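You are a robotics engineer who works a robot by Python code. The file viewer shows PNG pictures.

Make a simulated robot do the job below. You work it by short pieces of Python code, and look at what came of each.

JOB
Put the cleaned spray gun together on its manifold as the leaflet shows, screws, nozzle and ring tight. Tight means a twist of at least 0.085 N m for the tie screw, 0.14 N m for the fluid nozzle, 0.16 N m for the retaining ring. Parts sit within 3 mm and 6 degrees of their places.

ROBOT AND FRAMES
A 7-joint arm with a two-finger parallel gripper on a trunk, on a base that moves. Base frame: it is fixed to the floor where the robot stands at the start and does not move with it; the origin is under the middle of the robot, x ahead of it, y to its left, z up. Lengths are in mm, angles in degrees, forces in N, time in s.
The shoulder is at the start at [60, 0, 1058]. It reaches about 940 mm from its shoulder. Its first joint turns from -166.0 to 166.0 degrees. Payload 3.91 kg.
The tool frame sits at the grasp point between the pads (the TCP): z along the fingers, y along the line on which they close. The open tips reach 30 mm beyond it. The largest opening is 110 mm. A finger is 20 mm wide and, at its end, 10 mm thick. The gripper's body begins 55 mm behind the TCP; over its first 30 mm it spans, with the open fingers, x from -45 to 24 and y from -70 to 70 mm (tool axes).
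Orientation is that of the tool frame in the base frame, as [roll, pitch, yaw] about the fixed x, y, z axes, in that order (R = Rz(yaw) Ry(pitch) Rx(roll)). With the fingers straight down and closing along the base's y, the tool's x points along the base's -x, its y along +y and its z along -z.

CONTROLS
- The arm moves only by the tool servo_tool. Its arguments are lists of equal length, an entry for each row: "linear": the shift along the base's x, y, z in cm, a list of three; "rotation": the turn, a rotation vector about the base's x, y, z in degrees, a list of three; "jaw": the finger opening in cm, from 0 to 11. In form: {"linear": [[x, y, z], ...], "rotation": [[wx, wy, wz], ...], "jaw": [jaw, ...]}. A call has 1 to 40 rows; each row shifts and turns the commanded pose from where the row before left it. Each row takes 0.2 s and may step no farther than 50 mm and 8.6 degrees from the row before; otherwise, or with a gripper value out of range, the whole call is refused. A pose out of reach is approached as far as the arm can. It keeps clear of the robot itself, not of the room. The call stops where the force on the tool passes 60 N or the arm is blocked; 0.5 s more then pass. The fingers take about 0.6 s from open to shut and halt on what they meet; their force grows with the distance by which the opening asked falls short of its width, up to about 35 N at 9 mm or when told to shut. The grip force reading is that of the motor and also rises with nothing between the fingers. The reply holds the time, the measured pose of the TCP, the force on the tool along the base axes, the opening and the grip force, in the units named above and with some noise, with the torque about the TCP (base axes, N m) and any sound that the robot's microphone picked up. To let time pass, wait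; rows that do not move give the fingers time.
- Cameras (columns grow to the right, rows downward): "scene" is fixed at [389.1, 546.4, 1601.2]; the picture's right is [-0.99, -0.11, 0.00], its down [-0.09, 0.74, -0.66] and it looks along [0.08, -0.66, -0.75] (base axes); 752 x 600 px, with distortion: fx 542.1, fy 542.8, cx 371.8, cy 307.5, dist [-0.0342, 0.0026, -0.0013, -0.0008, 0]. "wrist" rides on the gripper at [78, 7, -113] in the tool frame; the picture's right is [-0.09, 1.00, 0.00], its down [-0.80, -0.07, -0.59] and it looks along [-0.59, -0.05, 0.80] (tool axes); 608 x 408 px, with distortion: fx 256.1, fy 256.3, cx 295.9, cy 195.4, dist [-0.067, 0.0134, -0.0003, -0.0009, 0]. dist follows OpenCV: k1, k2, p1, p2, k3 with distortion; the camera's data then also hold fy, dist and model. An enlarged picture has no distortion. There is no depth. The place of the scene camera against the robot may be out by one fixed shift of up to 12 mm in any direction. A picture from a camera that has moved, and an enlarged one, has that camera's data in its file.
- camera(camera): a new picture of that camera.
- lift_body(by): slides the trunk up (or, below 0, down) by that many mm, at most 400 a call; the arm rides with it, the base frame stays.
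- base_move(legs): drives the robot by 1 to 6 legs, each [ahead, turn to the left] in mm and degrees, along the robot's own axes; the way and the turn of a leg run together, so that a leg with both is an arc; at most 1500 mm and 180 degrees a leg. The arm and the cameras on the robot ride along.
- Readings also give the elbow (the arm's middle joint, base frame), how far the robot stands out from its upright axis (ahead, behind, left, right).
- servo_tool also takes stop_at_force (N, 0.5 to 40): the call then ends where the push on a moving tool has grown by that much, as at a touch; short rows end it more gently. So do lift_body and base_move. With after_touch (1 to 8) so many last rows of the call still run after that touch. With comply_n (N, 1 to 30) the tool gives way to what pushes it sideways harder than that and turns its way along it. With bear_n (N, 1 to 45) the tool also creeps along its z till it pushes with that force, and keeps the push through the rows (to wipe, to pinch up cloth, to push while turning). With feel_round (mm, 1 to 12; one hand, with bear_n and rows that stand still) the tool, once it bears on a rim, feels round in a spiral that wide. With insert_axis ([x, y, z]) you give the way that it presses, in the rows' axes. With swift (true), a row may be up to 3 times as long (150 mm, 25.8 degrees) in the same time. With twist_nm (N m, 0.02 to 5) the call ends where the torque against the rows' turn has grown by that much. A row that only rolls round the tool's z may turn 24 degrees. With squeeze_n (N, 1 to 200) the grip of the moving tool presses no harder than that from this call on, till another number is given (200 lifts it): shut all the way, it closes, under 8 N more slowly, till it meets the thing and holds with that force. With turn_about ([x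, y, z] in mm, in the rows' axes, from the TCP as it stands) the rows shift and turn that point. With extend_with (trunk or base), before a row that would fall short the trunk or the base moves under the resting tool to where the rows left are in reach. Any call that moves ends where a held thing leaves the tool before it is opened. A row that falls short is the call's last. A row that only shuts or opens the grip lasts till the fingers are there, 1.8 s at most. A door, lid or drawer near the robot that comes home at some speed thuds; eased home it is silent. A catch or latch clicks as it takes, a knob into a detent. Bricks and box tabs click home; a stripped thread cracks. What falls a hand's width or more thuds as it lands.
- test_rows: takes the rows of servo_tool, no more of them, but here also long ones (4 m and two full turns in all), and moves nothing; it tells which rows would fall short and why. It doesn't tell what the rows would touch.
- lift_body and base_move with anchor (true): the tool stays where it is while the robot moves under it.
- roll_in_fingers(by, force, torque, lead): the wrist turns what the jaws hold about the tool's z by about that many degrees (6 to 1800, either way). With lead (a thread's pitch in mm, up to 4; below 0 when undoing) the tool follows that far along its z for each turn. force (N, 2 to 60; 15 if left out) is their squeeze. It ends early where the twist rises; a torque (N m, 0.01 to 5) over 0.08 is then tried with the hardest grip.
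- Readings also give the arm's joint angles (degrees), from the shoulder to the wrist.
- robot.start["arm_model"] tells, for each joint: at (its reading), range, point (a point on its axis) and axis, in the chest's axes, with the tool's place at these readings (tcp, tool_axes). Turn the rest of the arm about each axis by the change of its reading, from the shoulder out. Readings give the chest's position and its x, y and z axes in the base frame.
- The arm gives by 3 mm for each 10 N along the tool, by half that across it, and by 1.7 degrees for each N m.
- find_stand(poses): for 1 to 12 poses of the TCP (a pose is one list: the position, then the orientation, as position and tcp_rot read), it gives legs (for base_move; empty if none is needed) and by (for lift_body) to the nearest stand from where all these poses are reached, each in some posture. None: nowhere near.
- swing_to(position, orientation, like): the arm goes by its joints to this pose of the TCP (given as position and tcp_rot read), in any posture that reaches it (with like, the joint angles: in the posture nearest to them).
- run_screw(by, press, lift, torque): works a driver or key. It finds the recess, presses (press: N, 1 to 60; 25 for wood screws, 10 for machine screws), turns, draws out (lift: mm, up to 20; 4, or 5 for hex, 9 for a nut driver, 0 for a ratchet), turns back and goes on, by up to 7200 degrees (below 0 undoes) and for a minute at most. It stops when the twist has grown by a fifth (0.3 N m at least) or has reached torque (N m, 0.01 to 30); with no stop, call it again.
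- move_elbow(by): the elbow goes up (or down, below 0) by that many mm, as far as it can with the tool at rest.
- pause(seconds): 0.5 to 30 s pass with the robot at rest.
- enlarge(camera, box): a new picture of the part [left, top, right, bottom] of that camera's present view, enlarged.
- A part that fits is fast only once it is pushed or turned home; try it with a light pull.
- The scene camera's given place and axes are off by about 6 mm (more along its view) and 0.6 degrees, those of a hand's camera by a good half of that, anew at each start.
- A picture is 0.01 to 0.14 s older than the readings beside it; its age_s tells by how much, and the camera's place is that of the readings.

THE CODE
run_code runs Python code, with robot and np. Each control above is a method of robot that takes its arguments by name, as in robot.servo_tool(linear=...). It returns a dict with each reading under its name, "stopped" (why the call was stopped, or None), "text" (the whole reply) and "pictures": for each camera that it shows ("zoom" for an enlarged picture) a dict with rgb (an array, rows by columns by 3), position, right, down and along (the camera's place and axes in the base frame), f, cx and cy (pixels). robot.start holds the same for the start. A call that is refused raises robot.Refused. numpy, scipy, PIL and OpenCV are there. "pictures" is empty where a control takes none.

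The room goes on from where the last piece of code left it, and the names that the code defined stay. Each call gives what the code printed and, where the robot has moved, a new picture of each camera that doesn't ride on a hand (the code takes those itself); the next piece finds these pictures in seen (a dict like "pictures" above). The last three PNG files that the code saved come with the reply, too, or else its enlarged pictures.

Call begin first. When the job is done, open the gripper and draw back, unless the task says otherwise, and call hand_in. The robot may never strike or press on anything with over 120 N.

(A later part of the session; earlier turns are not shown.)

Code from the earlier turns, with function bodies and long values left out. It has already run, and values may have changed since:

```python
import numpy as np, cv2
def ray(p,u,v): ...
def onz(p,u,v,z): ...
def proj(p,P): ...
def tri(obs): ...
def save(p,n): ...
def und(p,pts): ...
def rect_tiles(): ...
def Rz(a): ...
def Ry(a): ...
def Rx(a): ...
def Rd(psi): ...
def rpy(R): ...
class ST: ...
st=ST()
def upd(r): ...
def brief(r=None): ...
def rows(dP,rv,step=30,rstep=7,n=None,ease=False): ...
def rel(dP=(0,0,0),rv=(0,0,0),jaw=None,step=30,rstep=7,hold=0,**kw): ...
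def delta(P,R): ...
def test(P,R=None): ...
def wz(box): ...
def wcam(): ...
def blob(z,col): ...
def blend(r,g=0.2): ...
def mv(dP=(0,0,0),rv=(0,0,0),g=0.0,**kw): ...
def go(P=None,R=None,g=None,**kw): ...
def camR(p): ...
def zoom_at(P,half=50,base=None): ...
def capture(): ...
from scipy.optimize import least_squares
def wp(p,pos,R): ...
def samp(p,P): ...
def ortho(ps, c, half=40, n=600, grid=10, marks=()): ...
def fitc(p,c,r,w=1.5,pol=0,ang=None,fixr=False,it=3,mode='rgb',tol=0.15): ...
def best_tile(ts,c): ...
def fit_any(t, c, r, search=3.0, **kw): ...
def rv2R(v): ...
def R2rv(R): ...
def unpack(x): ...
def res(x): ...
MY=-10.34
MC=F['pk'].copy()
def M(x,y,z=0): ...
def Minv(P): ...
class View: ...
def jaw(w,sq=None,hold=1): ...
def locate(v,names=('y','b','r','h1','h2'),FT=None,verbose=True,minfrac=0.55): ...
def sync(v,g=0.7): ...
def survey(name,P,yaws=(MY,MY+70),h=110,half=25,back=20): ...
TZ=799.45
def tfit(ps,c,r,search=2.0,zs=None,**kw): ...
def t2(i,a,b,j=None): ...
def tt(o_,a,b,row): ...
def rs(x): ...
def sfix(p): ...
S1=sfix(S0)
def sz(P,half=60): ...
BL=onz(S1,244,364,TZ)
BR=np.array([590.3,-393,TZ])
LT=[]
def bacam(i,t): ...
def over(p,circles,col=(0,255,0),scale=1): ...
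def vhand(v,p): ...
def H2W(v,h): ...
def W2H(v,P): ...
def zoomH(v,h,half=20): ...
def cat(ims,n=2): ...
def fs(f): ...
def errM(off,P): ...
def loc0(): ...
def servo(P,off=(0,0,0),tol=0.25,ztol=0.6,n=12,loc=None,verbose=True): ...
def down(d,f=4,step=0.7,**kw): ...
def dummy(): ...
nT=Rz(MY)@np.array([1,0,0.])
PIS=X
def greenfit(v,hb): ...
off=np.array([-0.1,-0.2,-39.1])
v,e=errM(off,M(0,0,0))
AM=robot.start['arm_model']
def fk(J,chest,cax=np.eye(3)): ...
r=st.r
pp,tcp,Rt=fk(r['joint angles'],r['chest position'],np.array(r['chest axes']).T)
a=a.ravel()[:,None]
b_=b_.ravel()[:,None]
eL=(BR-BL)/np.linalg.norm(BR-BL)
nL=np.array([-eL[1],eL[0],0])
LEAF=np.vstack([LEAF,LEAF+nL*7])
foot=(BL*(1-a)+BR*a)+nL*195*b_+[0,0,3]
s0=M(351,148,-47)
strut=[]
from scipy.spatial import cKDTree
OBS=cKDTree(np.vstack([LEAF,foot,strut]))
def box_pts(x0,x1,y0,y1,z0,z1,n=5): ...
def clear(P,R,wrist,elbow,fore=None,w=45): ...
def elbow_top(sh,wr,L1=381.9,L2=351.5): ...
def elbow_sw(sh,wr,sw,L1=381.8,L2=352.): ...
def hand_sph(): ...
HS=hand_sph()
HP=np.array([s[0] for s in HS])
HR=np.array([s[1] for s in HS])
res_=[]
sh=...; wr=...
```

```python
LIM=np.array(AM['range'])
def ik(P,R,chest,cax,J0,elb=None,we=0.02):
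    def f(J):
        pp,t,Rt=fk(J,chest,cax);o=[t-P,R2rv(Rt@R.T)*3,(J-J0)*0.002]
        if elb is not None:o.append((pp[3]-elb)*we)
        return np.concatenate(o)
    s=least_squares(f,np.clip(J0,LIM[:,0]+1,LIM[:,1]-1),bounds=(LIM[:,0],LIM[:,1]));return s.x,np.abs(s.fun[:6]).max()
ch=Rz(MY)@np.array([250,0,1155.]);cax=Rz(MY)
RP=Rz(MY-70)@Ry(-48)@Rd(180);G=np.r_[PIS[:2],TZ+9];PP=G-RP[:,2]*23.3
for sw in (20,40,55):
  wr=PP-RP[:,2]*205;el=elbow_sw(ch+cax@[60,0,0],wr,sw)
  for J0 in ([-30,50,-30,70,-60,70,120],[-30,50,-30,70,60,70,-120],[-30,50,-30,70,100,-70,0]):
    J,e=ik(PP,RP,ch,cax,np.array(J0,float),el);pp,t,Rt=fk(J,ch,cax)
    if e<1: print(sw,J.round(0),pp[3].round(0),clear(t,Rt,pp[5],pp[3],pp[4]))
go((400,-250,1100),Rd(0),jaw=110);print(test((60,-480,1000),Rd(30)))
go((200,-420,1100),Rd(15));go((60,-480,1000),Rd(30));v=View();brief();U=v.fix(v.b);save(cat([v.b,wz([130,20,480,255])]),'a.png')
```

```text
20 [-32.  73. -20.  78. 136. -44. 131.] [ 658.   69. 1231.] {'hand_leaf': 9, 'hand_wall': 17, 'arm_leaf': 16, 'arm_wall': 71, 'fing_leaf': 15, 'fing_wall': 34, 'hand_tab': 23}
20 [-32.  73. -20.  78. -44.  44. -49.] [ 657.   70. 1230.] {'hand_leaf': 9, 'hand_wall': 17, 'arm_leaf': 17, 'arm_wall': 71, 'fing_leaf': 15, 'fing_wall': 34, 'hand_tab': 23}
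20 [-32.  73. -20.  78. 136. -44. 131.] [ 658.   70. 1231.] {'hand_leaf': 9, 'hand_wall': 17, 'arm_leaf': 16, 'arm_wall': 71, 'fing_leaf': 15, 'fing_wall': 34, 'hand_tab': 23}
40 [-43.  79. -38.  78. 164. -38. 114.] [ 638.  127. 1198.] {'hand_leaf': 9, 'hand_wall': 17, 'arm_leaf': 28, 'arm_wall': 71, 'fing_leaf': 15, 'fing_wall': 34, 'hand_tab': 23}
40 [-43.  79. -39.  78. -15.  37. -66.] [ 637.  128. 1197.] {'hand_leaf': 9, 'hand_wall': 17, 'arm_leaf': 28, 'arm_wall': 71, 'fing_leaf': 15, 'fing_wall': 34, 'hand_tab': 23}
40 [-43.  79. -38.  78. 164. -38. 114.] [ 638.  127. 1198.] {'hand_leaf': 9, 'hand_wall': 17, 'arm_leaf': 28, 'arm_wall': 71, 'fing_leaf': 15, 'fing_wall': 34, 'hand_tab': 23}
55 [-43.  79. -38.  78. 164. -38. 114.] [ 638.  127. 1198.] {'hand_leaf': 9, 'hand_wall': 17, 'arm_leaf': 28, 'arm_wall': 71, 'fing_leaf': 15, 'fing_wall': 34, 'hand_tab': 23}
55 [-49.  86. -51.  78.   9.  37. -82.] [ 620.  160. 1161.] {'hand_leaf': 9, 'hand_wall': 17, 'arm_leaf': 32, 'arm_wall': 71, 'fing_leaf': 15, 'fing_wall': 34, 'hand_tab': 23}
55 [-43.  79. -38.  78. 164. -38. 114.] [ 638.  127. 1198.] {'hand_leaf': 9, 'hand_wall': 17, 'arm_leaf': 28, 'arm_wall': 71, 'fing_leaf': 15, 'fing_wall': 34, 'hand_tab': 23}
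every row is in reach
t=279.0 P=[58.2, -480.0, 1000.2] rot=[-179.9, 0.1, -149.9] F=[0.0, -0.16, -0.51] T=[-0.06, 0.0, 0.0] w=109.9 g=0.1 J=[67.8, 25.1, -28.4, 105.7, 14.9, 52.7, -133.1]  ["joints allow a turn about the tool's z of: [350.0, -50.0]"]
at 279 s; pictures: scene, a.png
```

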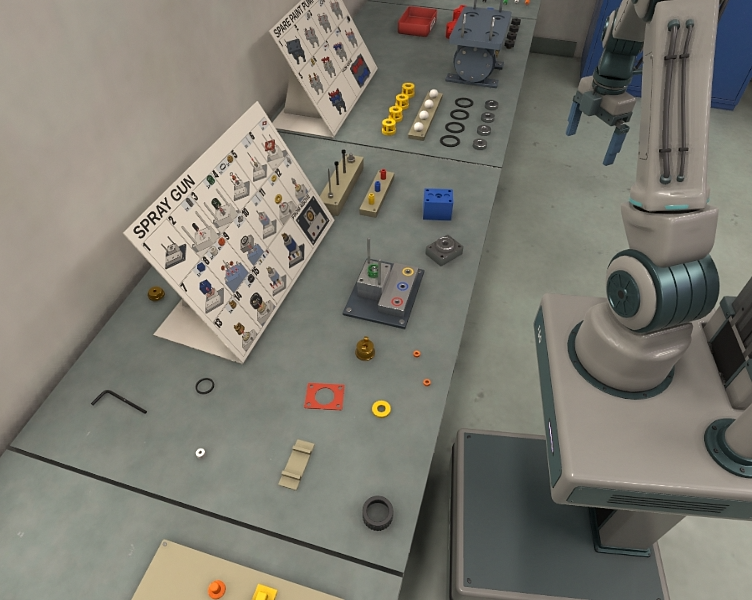

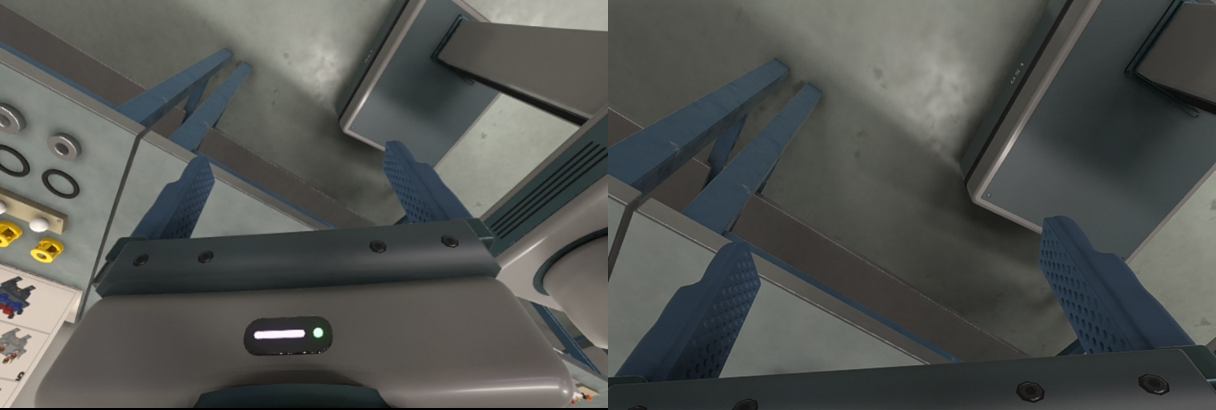

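```python
for zz in (100,150,200,250): print(zz,[Minv(onz(U,*q,zz)).round(0)[:2] for q in [(215,132),(362,223)]])
print('leg',Minv(onz(U,246,65,0)).round(0))
Uz=v.fix(wz([130,20,480,255]))
go((160,-480,1000));v=View();U2=v.fix(wz([130,20,480,255]))
save(cat([Uz,U2]),'a.png')
```

```text
100 [array([ 117., -440.]), array([136., 426.])]
150 [array([  90., -439.]), array([108., 385.])]
200 [array([  63., -437.]), array([ 81., 344.])]
250 [array([  37., -435.]), array([ 53., 303.])]
leg [-162. -465. -849.]
at 280 s; pictures: scene, a.png
```

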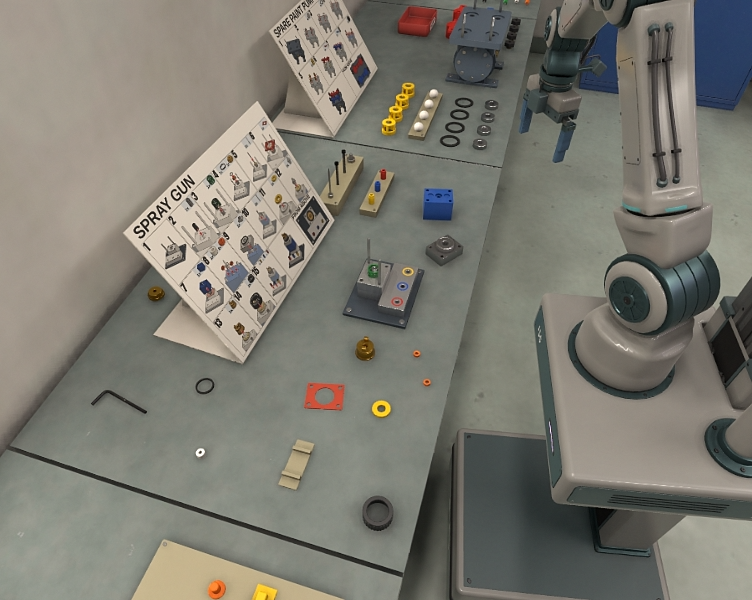

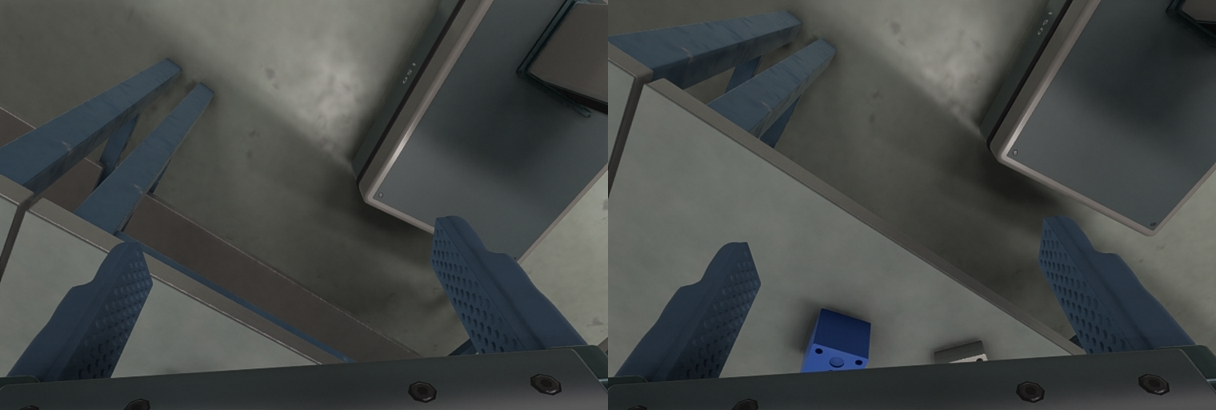

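```python
def reset_est():
    st.C=st.P.copy();st.CR=st.R.copy()
go((300,-300,1100),Rd(10));go((380,0,1100),Rd(0))
r=upd(robot.lift_body(by=100));brief();print(r['chest position'],r['trunk travel left (down, up)'])
r=upd(robot.base_move(legs=[[0,MY],[230,0]],stop_at_force=15));brief();print(r['robot x, y, heading'],r['chest position'],r['chest axes']);reset_est();dummy()
```

```text
t=287.1 P=[380.4, -0.1, 1202.0] rot=[-180.0, -0.2, 179.9] F=[-0.1, -0.1, 0.6] T=[0.02, 0.0, 0.02] w=109.9 g=0.0 J=[4.4, -6.6, 4.3, 125.1, 0.5, 61.6, -0.3]  
[0.9, -0.5, 1158.5] [-604.0, 6.0]
t=293.8 P=[595.4, -105.4, 1202.4] rot=[-179.9, -0.1, 169.8] F=[-0.1, -0.3, 0.1] T=[0.03, -0.01, 0.0] w=109.9 g=0.1 J=[4.4, -6.6, 4.3, 125.0, 0.5, 61.7, -0.3]  
[224.4, -43.1, -9.9] [221.5, -40.3, 1159.2] [[0.9844, -0.176, 0.0003], [0.176, 0.9844, -0.0001], [-0.0002, 0.0001, 1.0]]
at 294 s; pictures: scene, a.png
```

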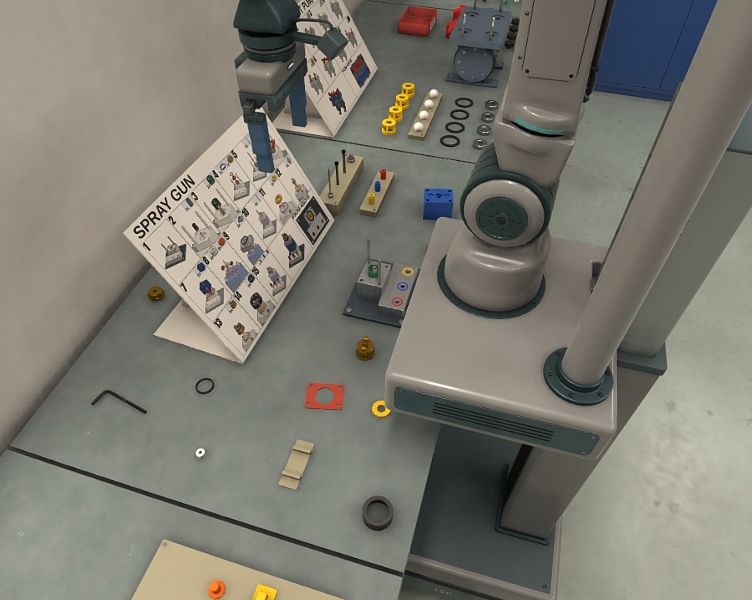

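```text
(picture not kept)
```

```python
def cur():
    r=st.r;cax=np.array(r['chest axes']).T;return np.array(r['joint angles'],float),np.array(r['chest position']),cax
def clr_now():
    J,ch,cax=cur();pp,t,Rt=fk(J,ch,cax);return clear(st.P,st.R,pp[5],pp[3],pp[4],w=st.r['width']),pp[3].round(0)
def predict(P,R,n=6):
    J,ch,cax=cur();dP=np.array(P)-st.C;rv=R2rv(R@st.CR.T);worst={}
    for i in range(1,n+1):
        Pi=st.C+dP*i/n;Ri=rv2R(rv*i/n)@st.CR;J,e=ik(Pi,Ri,ch,cax,J);pp,t,Rt=fk(J,ch,cax)
        c=clear(Pi,Ri,pp[5],pp[3],pp[4],w=st.r['width'])
        for k in c: worst[k]=min(worst.get(k,1e9),c[k])
    return worst,J.round(0),round(e,1)
def sgo(P,R,mn=20,**kw):
    w_,J,e=predict(P,R)
    if min(w_.values())<mn or e>2: print('REFUSED',w_,J,e);return None
    r=go(P,R,**kw);print(r['position'],r['joint angles'],*clr_now(),r['stopped'] or '');return r
jaw(50,sq=200)
RP=Rz(MY-70)@Ry(-48)@Rd(180);AZ=Rz(MY-70)@np.array([1,0,0.])
ok=sgo((700,150,1180),Rd(45)) and sgo((800,180,1080),Rd(MY+110)) and sgo((830,150,1000),Rz(MY-70)@Ry(-25)@Rd(180)) and sgo((850,110,930),RP)
v=View();save(cat([v.b,v.zoom(PIS,60)]),'a.png')
```

```text
[698.4, 150.9, 1181.0] [-16.7, 16.6, 23.1, 102.4, -7.3, 62.5, -12.5] {'hand_leaf': 227, 'hand_wall': 256, 'arm_leaf': 332, 'arm_wall': 271, 'fing_leaf': 204, 'fing_wall': 288, 'hand_tab': 437} [ 420.  -20. 1513.] 
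[798.6, 181.0, 1080.9] [-14.4, 39.3, 29.9, 86.9, -21.7, 59.7, -59.9] {'hand_leaf': 154, 'hand_wall': 160, 'arm_leaf': 245, 'arm_wall': 178, 'fing_leaf': 188, 'fing_wall': 193, 'hand_tab': 336} [ 544.  -12. 1433.] 
[829.6, 146.0, 1000.4] [-28.0, 49.8, 15.8, 80.8, -39.4, 65.7, -48.8] {'hand_leaf': 133, 'hand_wall': 132, 'arm_leaf': 224, 'arm_wall': 170, 'fing_leaf': 128, 'fing_wall': 156, 'hand_tab': 229} [ 576.   55. 1377.] 
[853.0, 108.9, 930.3] [-37.2, 63.6, 4.4, 72.5, -51.1, 73.8, -41.6] {'hand_leaf': 130, 'hand_wall': 111, 'arm_leaf': 215, 'arm_wall': 165, 'fing_leaf': 96, 'fing_wall': 124, 'hand_tab': 129} [ 598.  114. 1294.]
at 302 s; pictures: scene, a.png
```

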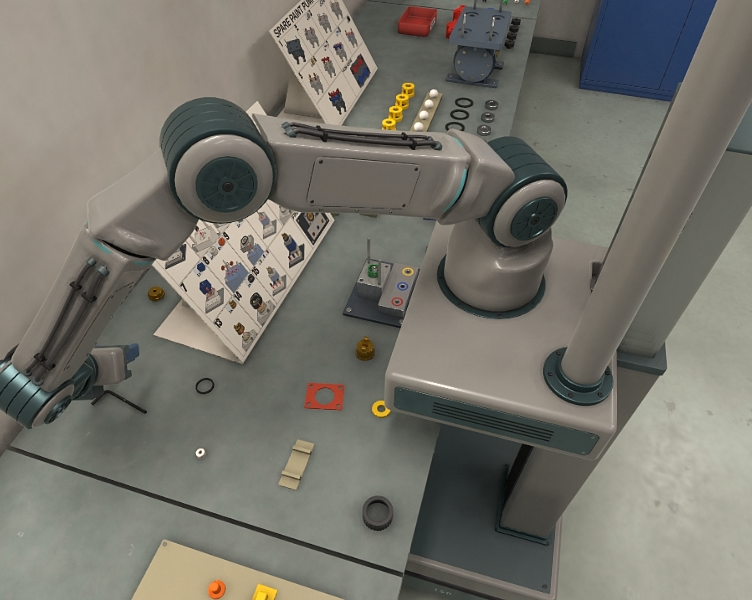

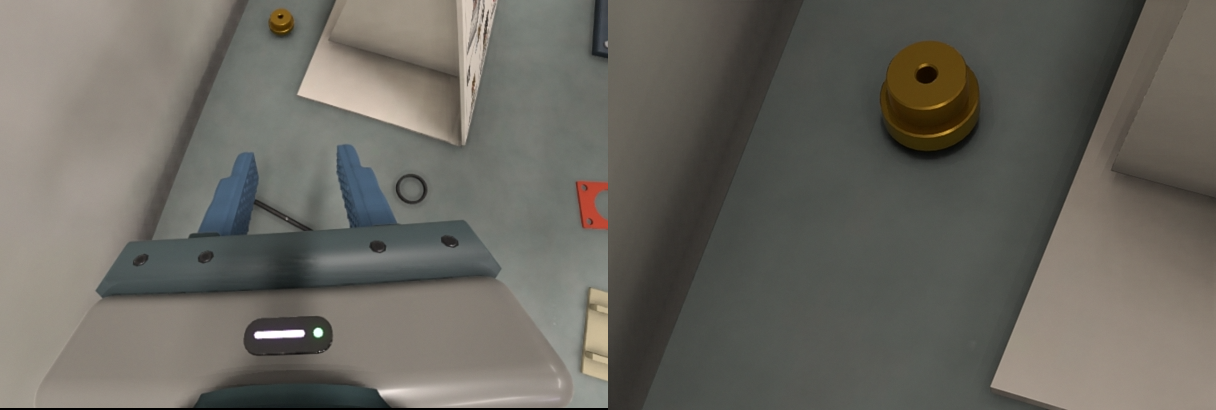

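```python
z=v.zoom(PIS,30);b=v.fix(v.b)
X=onz(z,*proj(z,onz(v.tiles()[0],926-608,73,TZ+14))[0],TZ+14);f=fit_any(z,X,13,2);print(fs(f),fs(fit_any(z,X,3,2)))
print('foot corner',Minv(onz(v.tiles()[0],992-608,387,TZ+2)).round(1),'strut',Minv(onz(v.tiles()[0],1113-608,171,TZ+3)).round(1))
print('oring',onz(b,411.5,189,TZ+3).round(1))
G=np.r_[PIS[:2],TZ+9];PP=G-RP[:,2]*23.3
print(predict(PP-AZ*70+[0,0,25],RP));print(predict(PP,RP))
save(z,'a.png')
```

```text
c=[ 905.67 -129.93  813.45] r=12.90 frac=0.88 sd=0.057 c=[ 905.65 -129.93  813.45] r=3.30 frac=0.86 sd=0.067
foot corner [364.  228.1 -47.9] strut [348.3 147.  -46.9]
oring [743.9  68.8 802.4]
({'hand_leaf': 32, 'hand_wall': 41, 'arm_leaf': 65, 'arm_wall': 95, 'fing_leaf': 19, 'fing_wall': 55, 'hand_tab': 48}, array([-26.,  71.,  -1.,  73., -58.,  59., -43.]), np.float64(0.0))
({'hand_leaf': 9, 'hand_wall': 17, 'arm_leaf': 3, 'arm_wall': 71, 'fing_leaf': 12, 'fing_wall': 31, 'hand_tab': 23}, array([-20.,  74.,  -3.,  71., -60.,  54., -45.]), np.float64(0.0))
at 302 s; pictures: a.png
```

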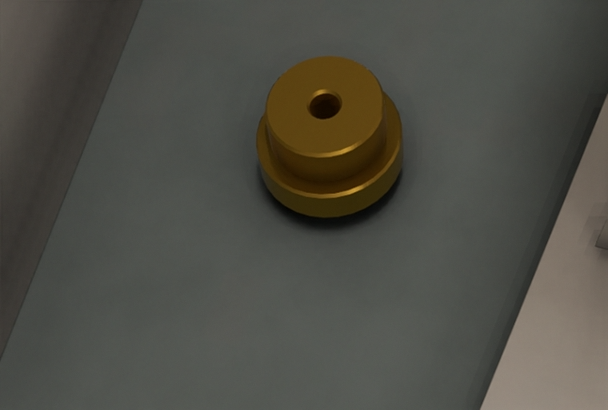

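```python
zA=z;fA=fit_any(z,X,3.3,2)
r=upd(robot.move_elbow(by=-70));brief();print(clr_now())
print(predict(PP,RP))
ok=sgo(PP-AZ*110+[0,0,50],RP,step=15)
v=View();zB=v.zoom((906,-130,813),28);fB=fit_any(zB,fA['c'],3.3,5);print(fs(fB))
X,e=tri([(zA,*proj(zA,fA['c'])[0]),(zB,*proj(zB,fB['c'])[0])]);print(X,e)
save(cat([v.b,zB]),'a.png')
```

```text
t=303.9 P=[851.5, 109.4, 930.2] rot=[-179.8, -47.9, -80.2] F=[-0.8, 0.3, 0.3] T=[0.0, 0.03, -0.02] w=50.3 g=0.0 J=[-12.7, 76.1, 52.1, 72.5, -89.1, 100.3, -32.1]  
({'hand_leaf': 131, 'hand_wall': 112, 'arm_leaf': 139, 'arm_wall': 165, 'fing_leaf': 96, 'fing_wall': 126, 'hand_tab': 129}, array([ 654.,   -4., 1225.]))
({'hand_leaf': 9, 'hand_wall': 17, 'arm_leaf': -41, 'arm_wall': 71, 'fing_leaf': 12, 'fing_wall': 31, 'hand_tab': 23}, array([   5.,   83.,   42.,   71., -101.,   82.,  -40.]), np.float64(0.0))
[888.5, -5.8, 874.5] [-3.1, 79.5, 47.2, 73.3, -95.9, 91.1, -36.1] {'hand_leaf': 36, 'hand_wall': 55, 'arm_leaf': 45, 'arm_wall': 110, 'fing_leaf': 45, 'fing_wall': 69, 'hand_tab': 73} [ 659.  -70. 1202.] 
c=[ 906.5  -130.77  813.45] r=3.37 frac=0.82 sd=0.077
[ 906.86723818 -133.8953311   809.60852908] [0.24, 0.24]
at 306 s; pictures: scene, a.png
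```

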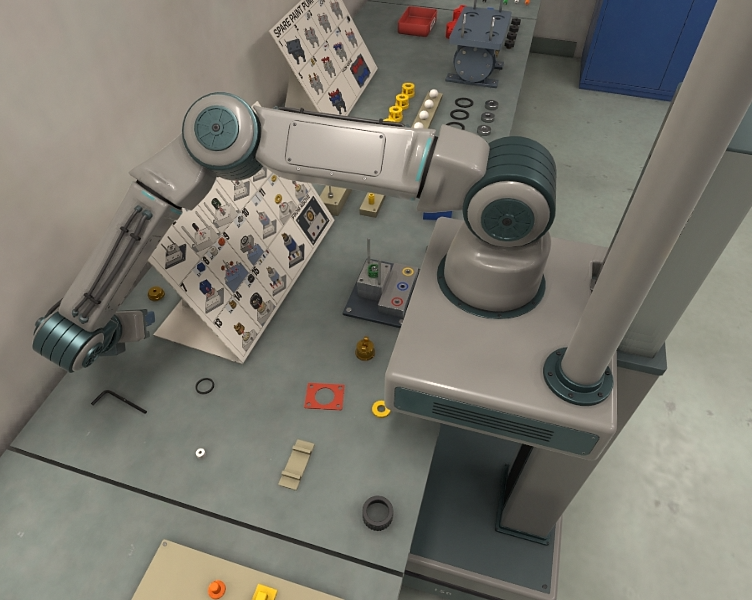

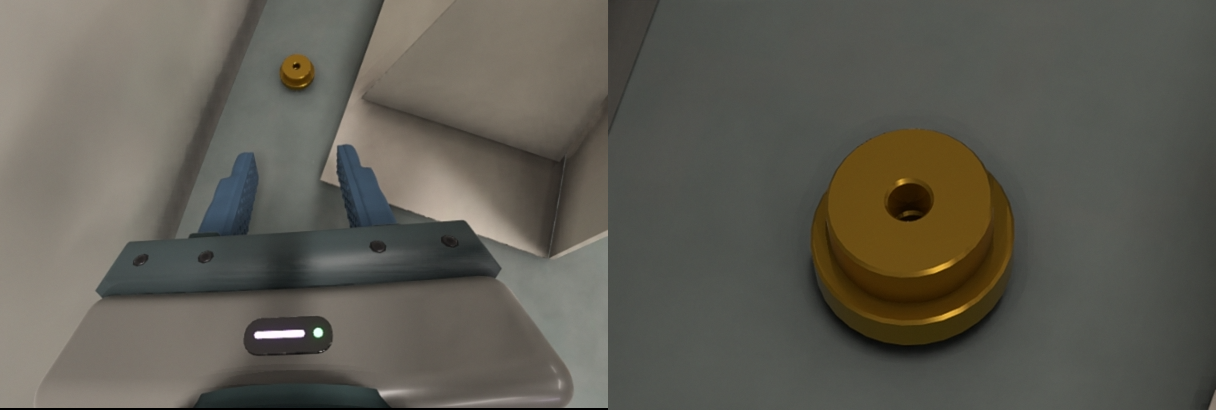

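```python
ok=sgo((840,140,980),RP)
r=upd(robot.move_elbow(by=90));brief();print(clr_now())
J,ch,cax=cur();pp,t,Rt=fk(J,ch,cax)
for sw in (20,35):
    el=elbow_sw(pp[1],pp[5],sw);Jn,e=ik(st.P,st.R,ch,cax,J,el);q=fk(Jn,ch,cax);print(sw,Jn.round(0),q[0][3].round(0),e)
    dev=[np.linalg.norm(fk(J+(Jn-J)*s_,ch,cax)[1]-st.P).round(0) for s_ in (.25,.5,.75)];print(dev)
    Jf=Jn
    for s_ in np.linspace(0,1,7)[1:]: Jf,e=ik(st.P+(PP-st.P)*s_,RP,ch,cax,Jf)
    q=fk(Jf,ch,cax);print('  final',Jf.round(0),clear(PP,RP,q[0][5],q[0][3],q[0][4]))
dummy()
```

```text
[842.3, 138.4, 980.4] [-17.4, 69.5, 48.2, 72.2, -81.1, 100.5, -33.3] {'hand_leaf': 170, 'hand_wall': 126, 'arm_leaf': 194, 'arm_wall': 181, 'fing_leaf': 115, 'fing_wall': 140, 'hand_tab': 179} [ 639.   23. 1268.] 
t=309.3 P=[841.6, 139.2, 981.2] rot=[-179.9, -48.1, -80.2] F=[0.1, 0.2, 0.5] T=[-0.02, -0.01, -0.01] w=50.3 g=0.1 J=[-35.2, 60.1, 13.0, 71.9, -54.6, 82.1, -41.0]  ['out of reach, approached as far as the arm can: row 1']
({'hand_leaf': 171, 'hand_wall': 127, 'arm_leaf': 247, 'arm_wall': 181, 'fing_leaf': 116, 'fing_wall': 141, 'hand_tab': 180}, array([ 592.,  106., 1316.]))
20 [-55.  61. -23.  72. -26.  70. -56.] [ 538.  188. 1310.] 0.0007030529441393572
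[np.float64(12.0), np.float64(16.0), np.float64(12.0)]
  final [-34.  78. -27.  71. -32.  43. -58.] {'hand_leaf': 9, 'hand_wall': 17, 'arm_leaf': 19, 'arm_wall': 71, 'fing_leaf': 15, 'fing_wall': 34, 'hand_tab': 23}
35 [-63.  66. -39.  72. -11.  67. -65.] [ 514.  224. 1288.] 0.00066716282606194
[np.float64(26.0), np.float64(35.0), np.float64(26.0)]
  final [-40.  82. -39.  71. -13.  40. -70.] {'hand_leaf': 9, 'hand_wall': 17, 'arm_leaf': 26, 'arm_wall': 71, 'fing_leaf': 15, 'fing_wall': 34, 'hand_tab': 23}
at 309 s; pictures: scene, a.png
```

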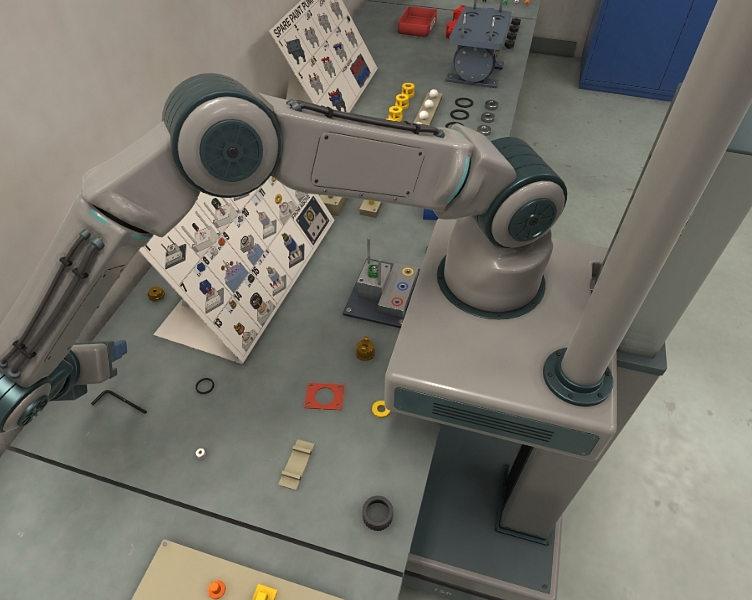

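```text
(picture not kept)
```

```python
ok=sgo((770,130,1090),RP)
J,ch,cax=cur();pp,t,Rt=fk(J,ch,cax)
el=elbow_sw(pp[1],pp[5],35);Jn,e=ik(st.P,st.R,ch,cax,J,el);print(Jn.round(0),e)
r=upd(robot.swing_to(position=[float(x) for x in st.C],orientation=[float(x) for x in rpy(RP)],like=[float(x) for x in Jn]));brief();print(clr_now());st.CR=RP.copy()
ok=sgo((850,110,940),RP)
print(predict(PP,RP));dummy()
```

```text
[770.3, 130.2, 1089.9] [-35.3, 41.5, 15.3, 89.1, -50.7, 85.0, -39.8] {'hand_leaf': 202, 'hand_wall': 195, 'arm_leaf': 300, 'arm_wall': 250, 'fing_leaf': 131, 'fing_wall': 210, 'hand_tab': 288} [ 529.   78. 1419.] 
[-76.  50. -47.  89. -12.  68. -68.] 0.00020150211105374183
t=313.4 P=[769.9, 129.8, 1089.6] rot=[-180.0, -48.0, -80.4] F=[-0.1, -0.5, -0.6] T=[-0.06, 0.0, 0.0] w=50.3 g=0.0 J=[-75.6, 50.5, -47.5, 89.0, -11.8, 67.9, -67.9]  
({'hand_leaf': 201, 'hand_wall': 196, 'arm_leaf': 299, 'arm_wall': 249, 'fing_leaf': 130, 'fing_wall': 210, 'hand_tab': 288}, array([ 435.,  220., 1381.]))
[847.1, 111.2, 941.4] [-62.3, 69.9, -40.7, 73.6, -7.8, 61.6, -65.8] {'hand_leaf': 135, 'hand_wall': 116, 'arm_leaf': 228, 'arm_wall': 171, 'fing_leaf': 93, 'fing_wall': 131, 'hand_tab': 140} [ 524.  225. 1264.] 
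({'hand_leaf': 9, 'hand_wall': 17, 'arm_leaf': 27, 'arm_wall': 71, 'fing_leaf': 14, 'fing_wall': 31, 'hand_tab': 23}, array([-41.,  83., -41.,  71., -10.,  40., -71.]), np.float64(0.0))
at 315 s; pictures: scene, a.png
```

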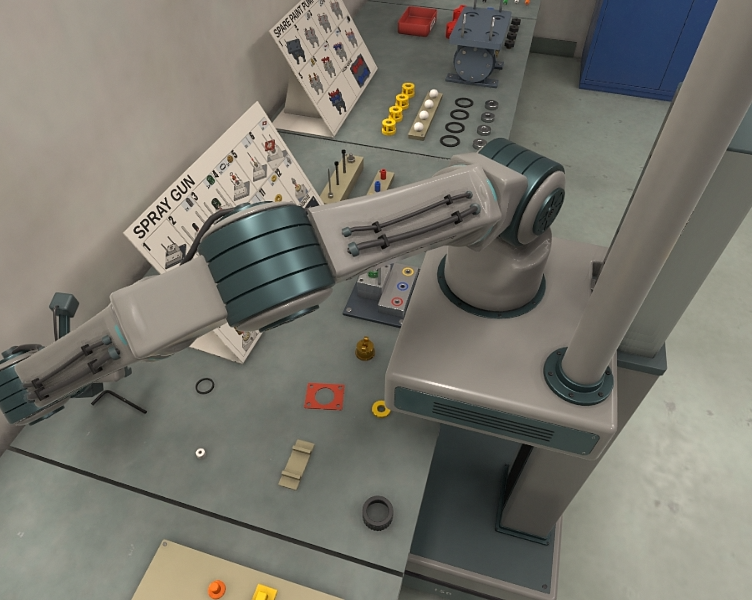

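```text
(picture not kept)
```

```python
Pt=PP+HP@RP.T;d,i=OBS.query(Pt);d=d-HR
for k in np.argsort(d)[:6]: print(HP[k],HR[k],d[k].round(0),Minv(Pt[k]).round(0),Minv(OBS.data[i[k]]).round(0))
print('cam',d[-2:].round(0),Minv(OBS.data[i[-2]]).round(0))
for h in (13,14,15,16,18):
    X=onz(zB,*proj(zB,fB['c'])[0],TZ+h)
    ft=fitc(zB,X,13,w=1.2);print(h,X.round(1),fs(ft))
X=onz(zB,*proj(zB,fB['c'])[0],TZ+16)
a=np.degrees(np.arctan2(*(zB['position']-X)[[1,0]]));print(a,zB['position'])
# side profile: intersect pixels on near side with vertical cylinders
def cyl_hit(p,u,v_,c,r_):
    o,d=ray(p,u,v_);oc=(o-c)[:2];A=d[:2]@d[:2];B=oc@d[:2];C=oc@oc-r_*r_;t=(-B-np.sqrt(B*B-A*C))/A;return o+t*d
for uv,r_ in [((303,276),13),((303,301),13),((304,323),16.2),((304,343),16.2)]: print(uv,(cyl_hit(zB,*uv,X,r_)[2]-TZ).round(1))
print(np.linalg.norm(onz(zB,203,240,TZ+7)-onz(zB,406,240,TZ+7)))
save(cv2.resize(zB['rgb'][100:380,160:460],None,fx=2.5,fy=2.5,interpolation=cv2.INTER_CUBIC),'a.png')
```

```text
[ 24.  70. -55.] 0 9.0 [337. 152.  29.] [331. 149.  23.]
[ 24.   70.  -62.5] 0 10.0 [335. 157.  34.] [328. 149.  32.]
[ 12.  70. -55.] 0 11.0 [334. 159.  20.] [331. 149.  23.]
[ 24.  70. -70.] 0 15.0 [333. 162.  39.] [326. 149.  41.]
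[ 12.   70.  -62.5] 0 16.0 [332. 165.  25.] [331. 149.  23.]
[  0.  70. -55.] 0 18.0 [331. 167.  12.] [328. 149.  14.]
cam [63. 74.] [308. 151. 102.]
13 [ 906.7 -131.6  812.4] c=[ 906.68 -131.6   812.45] r=13.06 frac=0.79 sd=0.054
14 [ 906.5 -130.8  813.4] c=[ 906.53 -130.81  813.45] r=12.99 frac=0.78 sd=0.046
15 [ 906.3 -130.   814.4] c=[ 906.38 -130.03  814.45] r=12.92 frac=0.8 sd=0.057
16 [ 906.2 -129.2  815.4] c=[ 906.22 -129.24  815.45] r=12.86 frac=0.79 sd=0.053
18 [ 905.9 -127.6  817.4] c=[ 905.92 -127.67  817.45] r=12.73 frac=0.79 sd=0.05
101.03807646987102 [ 876.35737064   23.73985745 1010.2823486 ]
(303, 276) 16.4
(303, 301) 10.5
(304, 323) 9.7
(304, 343) 4.6
32.21875468543535
at 315 s; pictures: a.png
```

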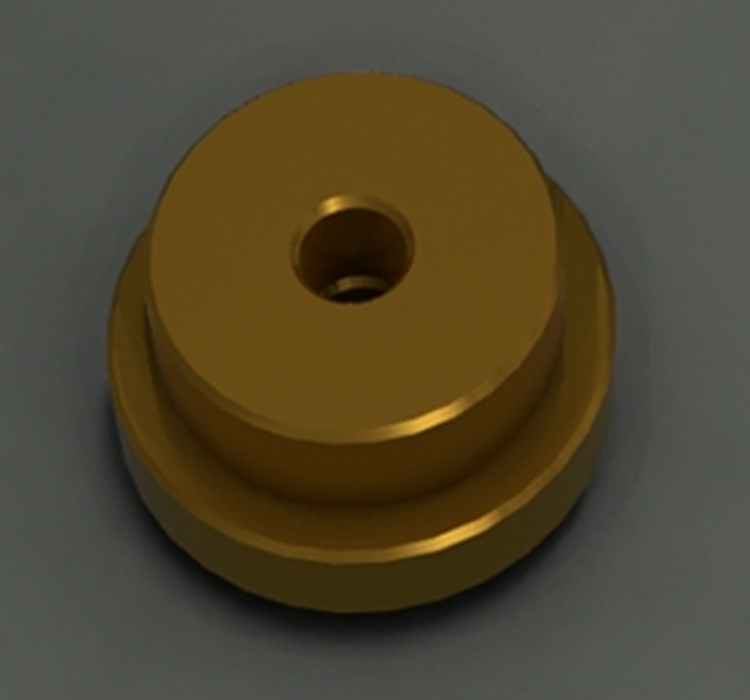

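```python
bB=wp(v.b,zB['position'],camR(zB))
eM=eL
def on_plane(p,u,v_,P0,n): 
    o,d=ray(p,u,v_);return o+d*((P0-o)@n)/(d@n)
c0=onz(bB,363,98,TZ+3);print(Minv(c0).round(1),Minv(onz(bB,563,160,TZ+3)).round(1))
c1=on_plane(bB,385,1,c0,eL);print(Minv(c1).round(1))
PIS=np.array([906.4,-130.0,TZ+15]);print(Minv(PIS))
u_=(c1-c0)/np.linalg.norm(c1-c0)
strut=[c0+u_*s_+eL*w_-nL*q for s_ in np.arange(0,230,4) for w_ in (0,10,30,60) for q in (0,5,10,20,30,45,60,80)]
OBS=cKDTree(np.vstack([LEAF,foot,strut]))
J,ch,cax=cur()
for tilt in (42,45,48):
  for az in (-70,-74,-78,-82):
    R=Rz(MY+az)@Ry(-tilt)@Rd(180);corner=np.r_[PIS[:2],TZ+3];P=corner-R@np.array([-10,0,30.])
    print(tilt,az,predict(P,R)[0])
dummy()
```

```text
[348.9 144.5 -46.9] [171.4 154.2 -46.9]
[353.9 144.2  46.6]
[413.00804852 136.41034136 -34.8773551 ]
42 -70 {'hand_leaf': 2, 'hand_wall': 17, 'arm_leaf': 8, 'arm_wall': 68, 'fing_leaf': 15, 'fing_wall': 34, 'hand_tab': 38}
42 -74 {'hand_leaf': 4, 'hand_wall': 13, 'arm_leaf': 11, 'arm_wall': 58, 'fing_leaf': 16, 'fing_wall': 34, 'hand_tab': 38}
42 -78 {'hand_leaf': 9, 'hand_wall': 10, 'arm_leaf': 12, 'arm_wall': 48, 'fing_leaf': 16, 'fing_wall': 33, 'hand_tab': 38}
42 -82 {'hand_leaf': 14, 'hand_wall': 7, 'arm_leaf': 14, 'arm_wall': 38, 'fing_leaf': 15, 'fing_wall': 32, 'hand_tab': 38}
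45 -70 {'hand_leaf': 2, 'hand_wall': 19, 'arm_leaf': 17, 'arm_wall': 71, 'fing_leaf': 15, 'fing_wall': 34, 'hand_tab': 33}
45 -74 {'hand_leaf': 7, 'hand_wall': 15, 'arm_leaf': 20, 'arm_wall': 61, 'fing_leaf': 16, 'fing_wall': 34, 'hand_tab': 33}
45 -78 {'hand_leaf': 12, 'hand_wall': 11, 'arm_leaf': 21, 'arm_wall': 50, 'fing_leaf': 16, 'fing_wall': 33, 'hand_tab': 33}
45 -82 {'hand_leaf': 18, 'hand_wall': 8, 'arm_leaf': 22, 'arm_wall': 39, 'fing_leaf': 15, 'fing_wall': 33, 'hand_tab': 33}
48 -70 {'hand_leaf': 5, 'hand_wall': 20, 'arm_leaf': 25, 'arm_wall': 74, 'fing_leaf': 15, 'fing_wall': 34, 'hand_tab': 29}
48 -74 {'hand_leaf': 11, 'hand_wall': 16, 'arm_leaf': 28, 'arm_wall': 63, 'fing_leaf': 16, 'fing_wall': 35, 'hand_tab': 29}
48 -78 {'hand_leaf': 16, 'hand_wall': 12, 'arm_leaf': 29, 'arm_wall': 52, 'fing_leaf': 16, 'fing_wall': 34, 'hand_tab': 29}
48 -82 {'hand_leaf': 22, 'hand_wall': 8, 'arm_leaf': 29, 'arm_wall': 40, 'fing_leaf': 15, 'fing_wall': 33, 'hand_tab': 29}
at 315 s; pictures: a.png
```

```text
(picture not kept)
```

```python
RP=Rz(MY-73)@Ry(-53)@Rd(180);AZ=Rz(MY-73)@np.array([1,0,0.])
CO=np.array([-10,0,30.08]);PP=np.r_[PIS[:2],TZ+2.5]+AZ*1.0-RP@CO
print(predict(PP,RP))
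jaw(46)
ok=sgo(PP-AZ*130+[0,0,45],RP,step=15) and sgo(PP-AZ*45+[0,0,14],RP,mn=12,step=5,stop_at_force=5)
v=View();zC=v.zoom(PIS,28);fC=fit_any(zC,PIS,3.3,4);print(fs(fC),fs(fit_any(zC,fC['c'],12.9,1)))
X,e=tri([(zA,*proj(zA,fA['c'])[0]),(zB,*proj(zB,fB['c'])[0]),(zC,*proj(zC,fC['c'])[0])]);print(X,e)
save(cat([v.b,zC]),'a.png')
```

```text
({'hand_leaf': 15, 'hand_wall': 19, 'arm_leaf': 39, 'arm_wall': 70, 'fing_leaf': 15, 'fing_wall': 35, 'hand_tab': 20}, array([-42.,  86., -44.,  68., -10.,  46., -67.]), np.float64(0.0))
[888.3, 15.5, 871.4] [-52.9, 81.5, -42.8, 66.1, -7.9, 58.1, -65.2] {'hand_leaf': 61, 'hand_wall': 58, 'arm_leaf': 146, 'arm_wall': 110, 'fing_leaf': 47, 'fing_wall': 76, 'hand_tab': 63} [ 575.  189. 1190.] 
[898.2, -67.4, 841.3] [-46.4, 84.0, -42.8, 68.0, -9.9, 49.6, -66.1] {'hand_leaf': 42, 'hand_wall': 33, 'arm_leaf': 77, 'arm_wall': 86, 'fing_leaf': 13, 'fing_wall': 51, 'hand_tab': 33} [ 601.  154. 1173.] 
c=[ 905.62 -129.42  814.45] r=3.41 frac=0.79 sd=0.079 c=[ 905.73 -129.95  814.45] r=12.58 frac=0.92 sd=0.076
[ 906.07879117 -130.80499892  812.79026414] [0.26, 0.61, 0.37]
at 323 s; pictures: scene, a.png
```

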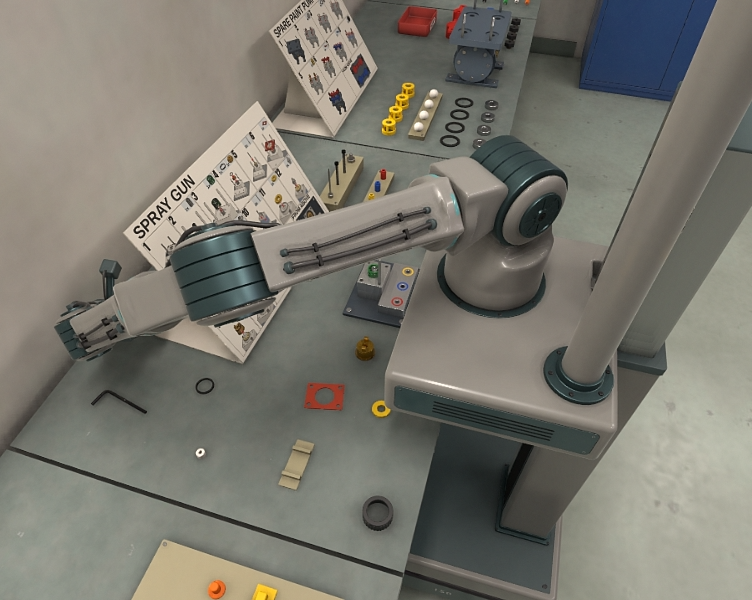

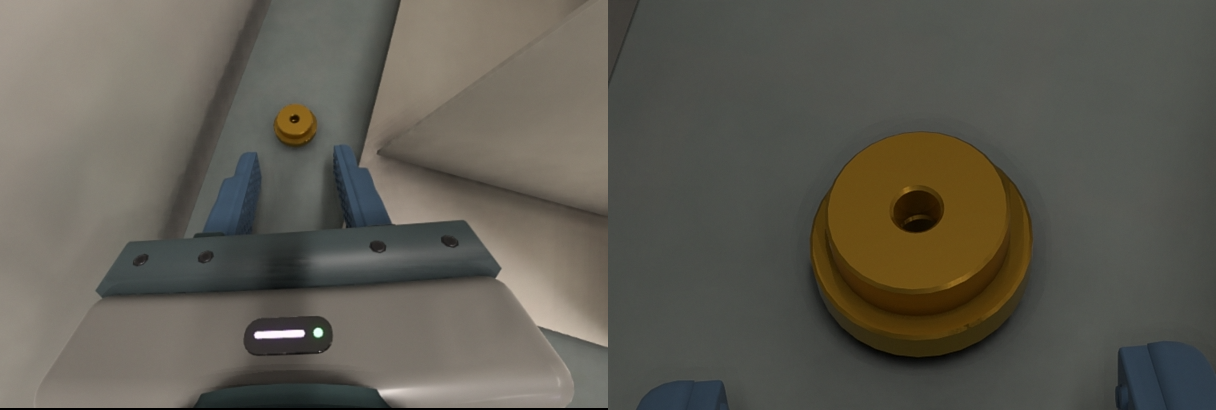

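```python
PIS=np.array([906.0,-130.6,TZ+14]);sync(v)
PP=np.r_[PIS[:2],TZ+2]+AZ*1.0-RP@CO
r=sgo(PP+[0,0,5],RP,mn=10,step=3,stop_at_force=4)
v=View();zD=v.zoom(PIS,28);fD=fit_any(zD,PIS,12.8,3);print(fs(fD),'corner',v.T(CO).round(1))
if r and not r['stopped']:
    e=np.r_[fD['c'][:2],0]+AZ*1.0-v.T(CO);e[2]=0;print(e);mv(e,hold=2,stop_at_force=4)
    r=down(10,2.5);v=View();print('corner',v.T(CO).round(1))
    mv((0,0,1.5),hold=2);v=View();zD=v.zoom(PIS,28);fD=fit_any(zD,PIS,12.8,3);print(fs(fD),'corner',v.T(CO).round(1));brief()
save(cat([v.b,zD]),'a.png')
```

```text
[904.2, -112.2, 831.1] [-42.9, 86.3, -44.5, 67.5, -8.6, 45.9, -68.2] {'hand_leaf': 16, 'hand_wall': 19, 'arm_leaf': 40, 'arm_wall': 70, 'fing_leaf': 18, 'fing_wall': 37, 'hand_tab': 23} [ 614.  134. 1164.] 
c=[ 905.66 -129.48  813.45] r=12.58 frac=1.0 sd=0.021 corner [ 906.5 -130.7  805.9]
[-0.72672741  0.24616475  0.        ]
down 10 -> [903.9, -111.4, 826.7] F [0.6, 0.2, 0.1] w 46.0 STOP stopped in row 13: the force on the tool changed by as much as was ask []
corner [ 905.  -130.3  800.7]
c=[ 905.71 -129.42  813.45] r=12.51 frac=1.0 sd=0.023 corner [ 905.1 -130.5  802.9]
t=331.4 P=[903.2, -112.7, 829.6] rot=[179.9, -53.0, -83.1] F=[0.12, 0.19, 0.39] T=[0.0, -0.01, -0.03] w=46.0 g=0.2 J=[-43.0, 86.4, -44.3, 67.7, -8.7, 45.6, -67.9]  ["joints allow a turn about the tool's z of: [270.0, -130.0]"]
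at 331 s; pictures: scene, a.png
```

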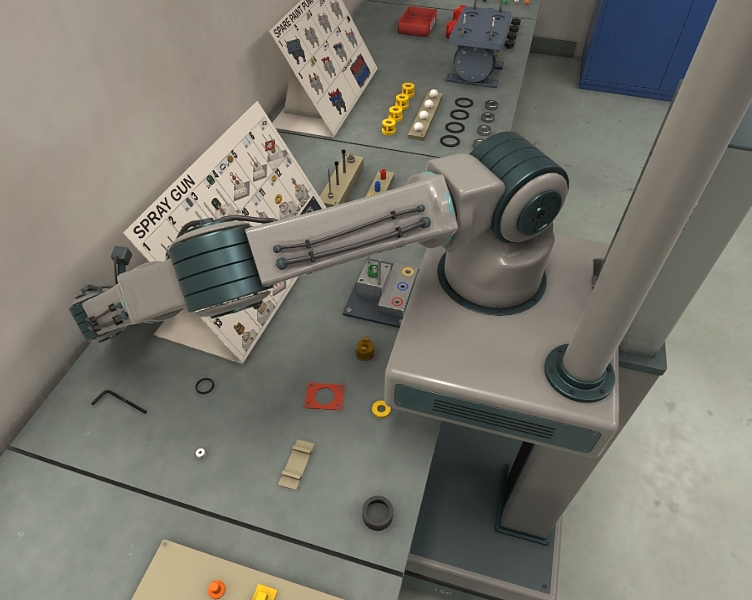

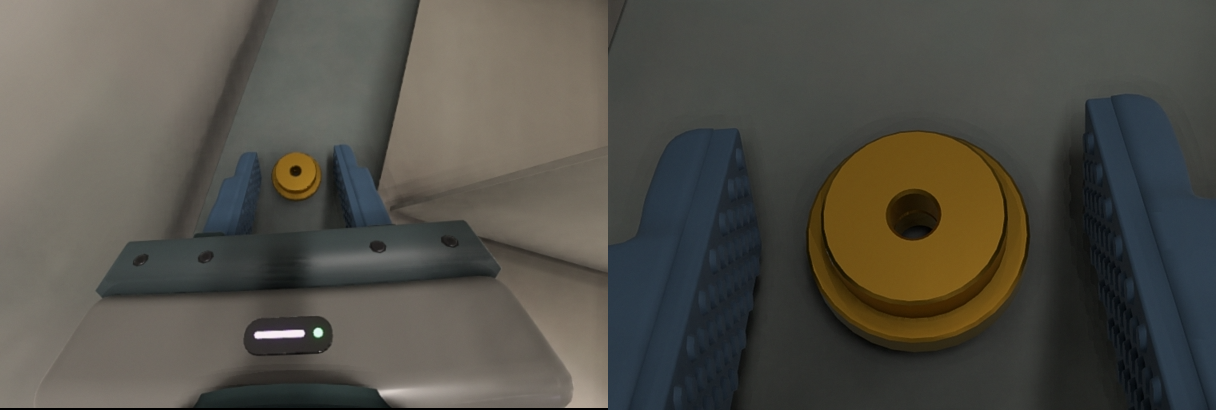

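```python
jaw(0,sq=20,hold=3);brief();v=View();z1=v.zoom(PIS,28);hp=v.Ti(PIS);zgrip=v.P[2]
mv((0,0,12),step=3,hold=2,stop_at_force=8);v=View();z2=v.zoom(v.T(hp),28);brief()
save(cat([z1,z2]),'a.png')
```

```text
t=333.2 P=[903.7, -113.2, 829.3] rot=[179.9, -53.2, -83.1] F=[-0.16, -0.06, 0.19] T=[-0.01, 0.02, 0.05] w=31.2 g=20.7 J=[-42.9, 86.5, -44.3, 67.5, -8.8, 45.8, -67.8]  ["joints allow a turn about the tool's z of: [270.0, -130.0]"]
t=334.6 P=[902.8, -113.6, 841.0] rot=[179.9, -53.2, -83.0] F=[0.35, 0.13, -0.39] T=[0.0, -0.01, 0.03] w=31.2 g=20.1 J=[-43.2, 85.0, -44.5, 68.9, -9.2, 45.5, -68.4]  ["joints allow a turn about the tool's z of: [280.0, -130.0]"]
at 335 s; pictures: scene, a.png
```

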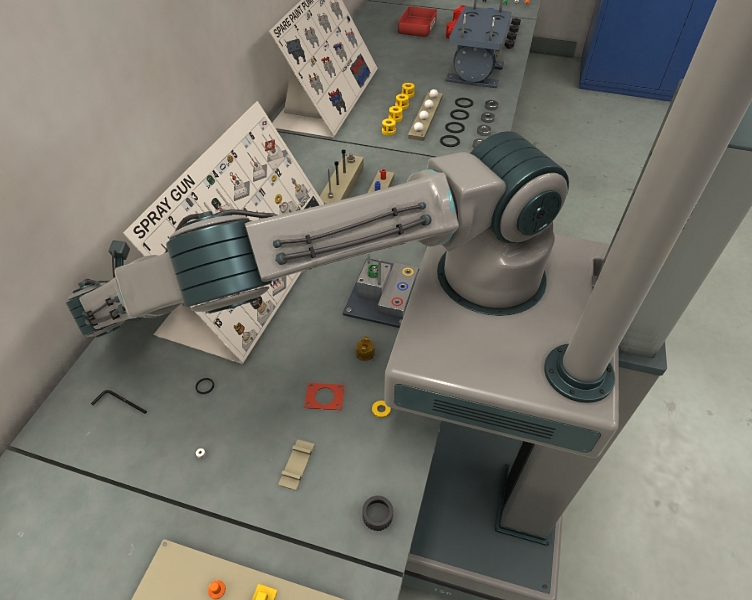

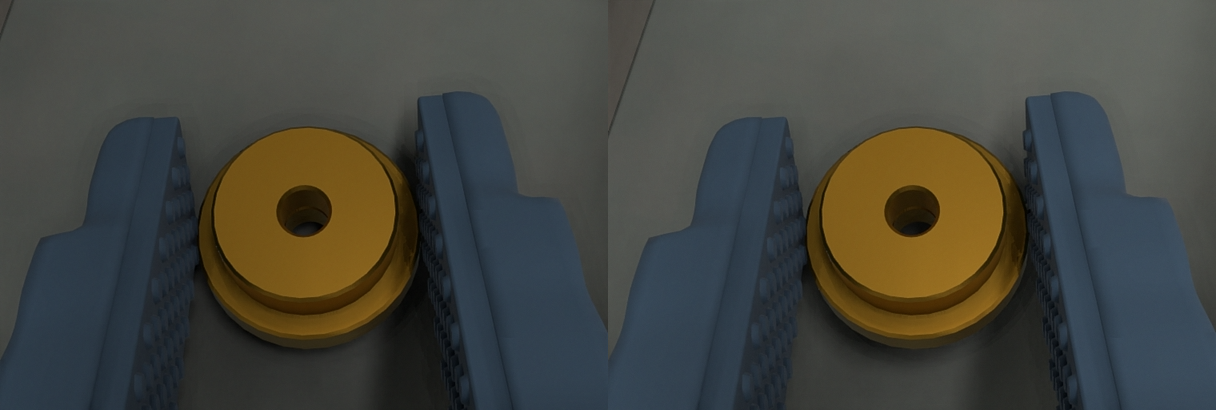

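```python
ok=sgo(st.C-AZ*50+[0,0,5],RP,mn=10,step=5,stop_at_force=8) and sgo(st.C-AZ*120+[0,0,25],RP,mn=12,step=12)
PB=np.array([808,82,TZ+14]);Pd=PB-RP@hp
ok=ok and sgo(Pd+[0,0,40],RP,step=15) and sgo(Pd+[0,0,7],RP,mn=10,step=8)
if ok:
    r=down(12,2.5);v=View();print(v.P[2],zgrip)
    z1=v.zoom(v.T(hp),28);save(cat([v.b,z1]),'a.png')
```

```text
[897.2, -63.2, 845.6] [-47.1, 84.3, -43.3, 68.2, -9.0, 49.8, -66.2] {'hand_leaf': 41, 'hand_wall': 35, 'arm_leaf': 80, 'arm_wall': 87, 'fing_leaf': 19, 'fing_wall': 60, 'hand_tab': 37} [ 600.  158. 1176.] 
[884.8, 57.0, 870.9] [-54.6, 81.5, -41.0, 62.4, -8.6, 63.1, -63.4] {'hand_leaf': 93, 'hand_wall': 69, 'arm_leaf': 185, 'arm_wall': 121, 'fing_leaf': 74, 'fing_wall': 93, 'hand_tab': 63} [ 569.  198. 1184.] 
[806.4, 99.1, 869.7] [-65.7, 77.6, -40.8, 77.0, -6.6, 59.3, -58.0] {'hand_leaf': 122, 'hand_wall': 153, 'arm_leaf': 215, 'arm_wall': 204, 'fing_leaf': 79, 'fing_wall': 178, 'hand_tab': 62} [ 514.  247. 1214.] 
[805.2, 98.6, 836.3] [-64.7, 81.2, -39.5, 74.3, -6.3, 58.7, -56.2] {'hand_leaf': 116, 'hand_wall': 154, 'arm_leaf': 212, 'arm_wall': 205, 'fing_leaf': 75, 'fing_wall': 179, 'hand_tab': 28} [ 520.  245. 1190.] 
down 12 -> [806.1, 99.5, 828.5] F [-0.7, -0.8, 0.6] w 31.2 STOP stopped in row 14: the force on the tool changed by as much as was ask []
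828.9761949500609 829.1052941081008
at 347 s; pictures: scene, a.png
```

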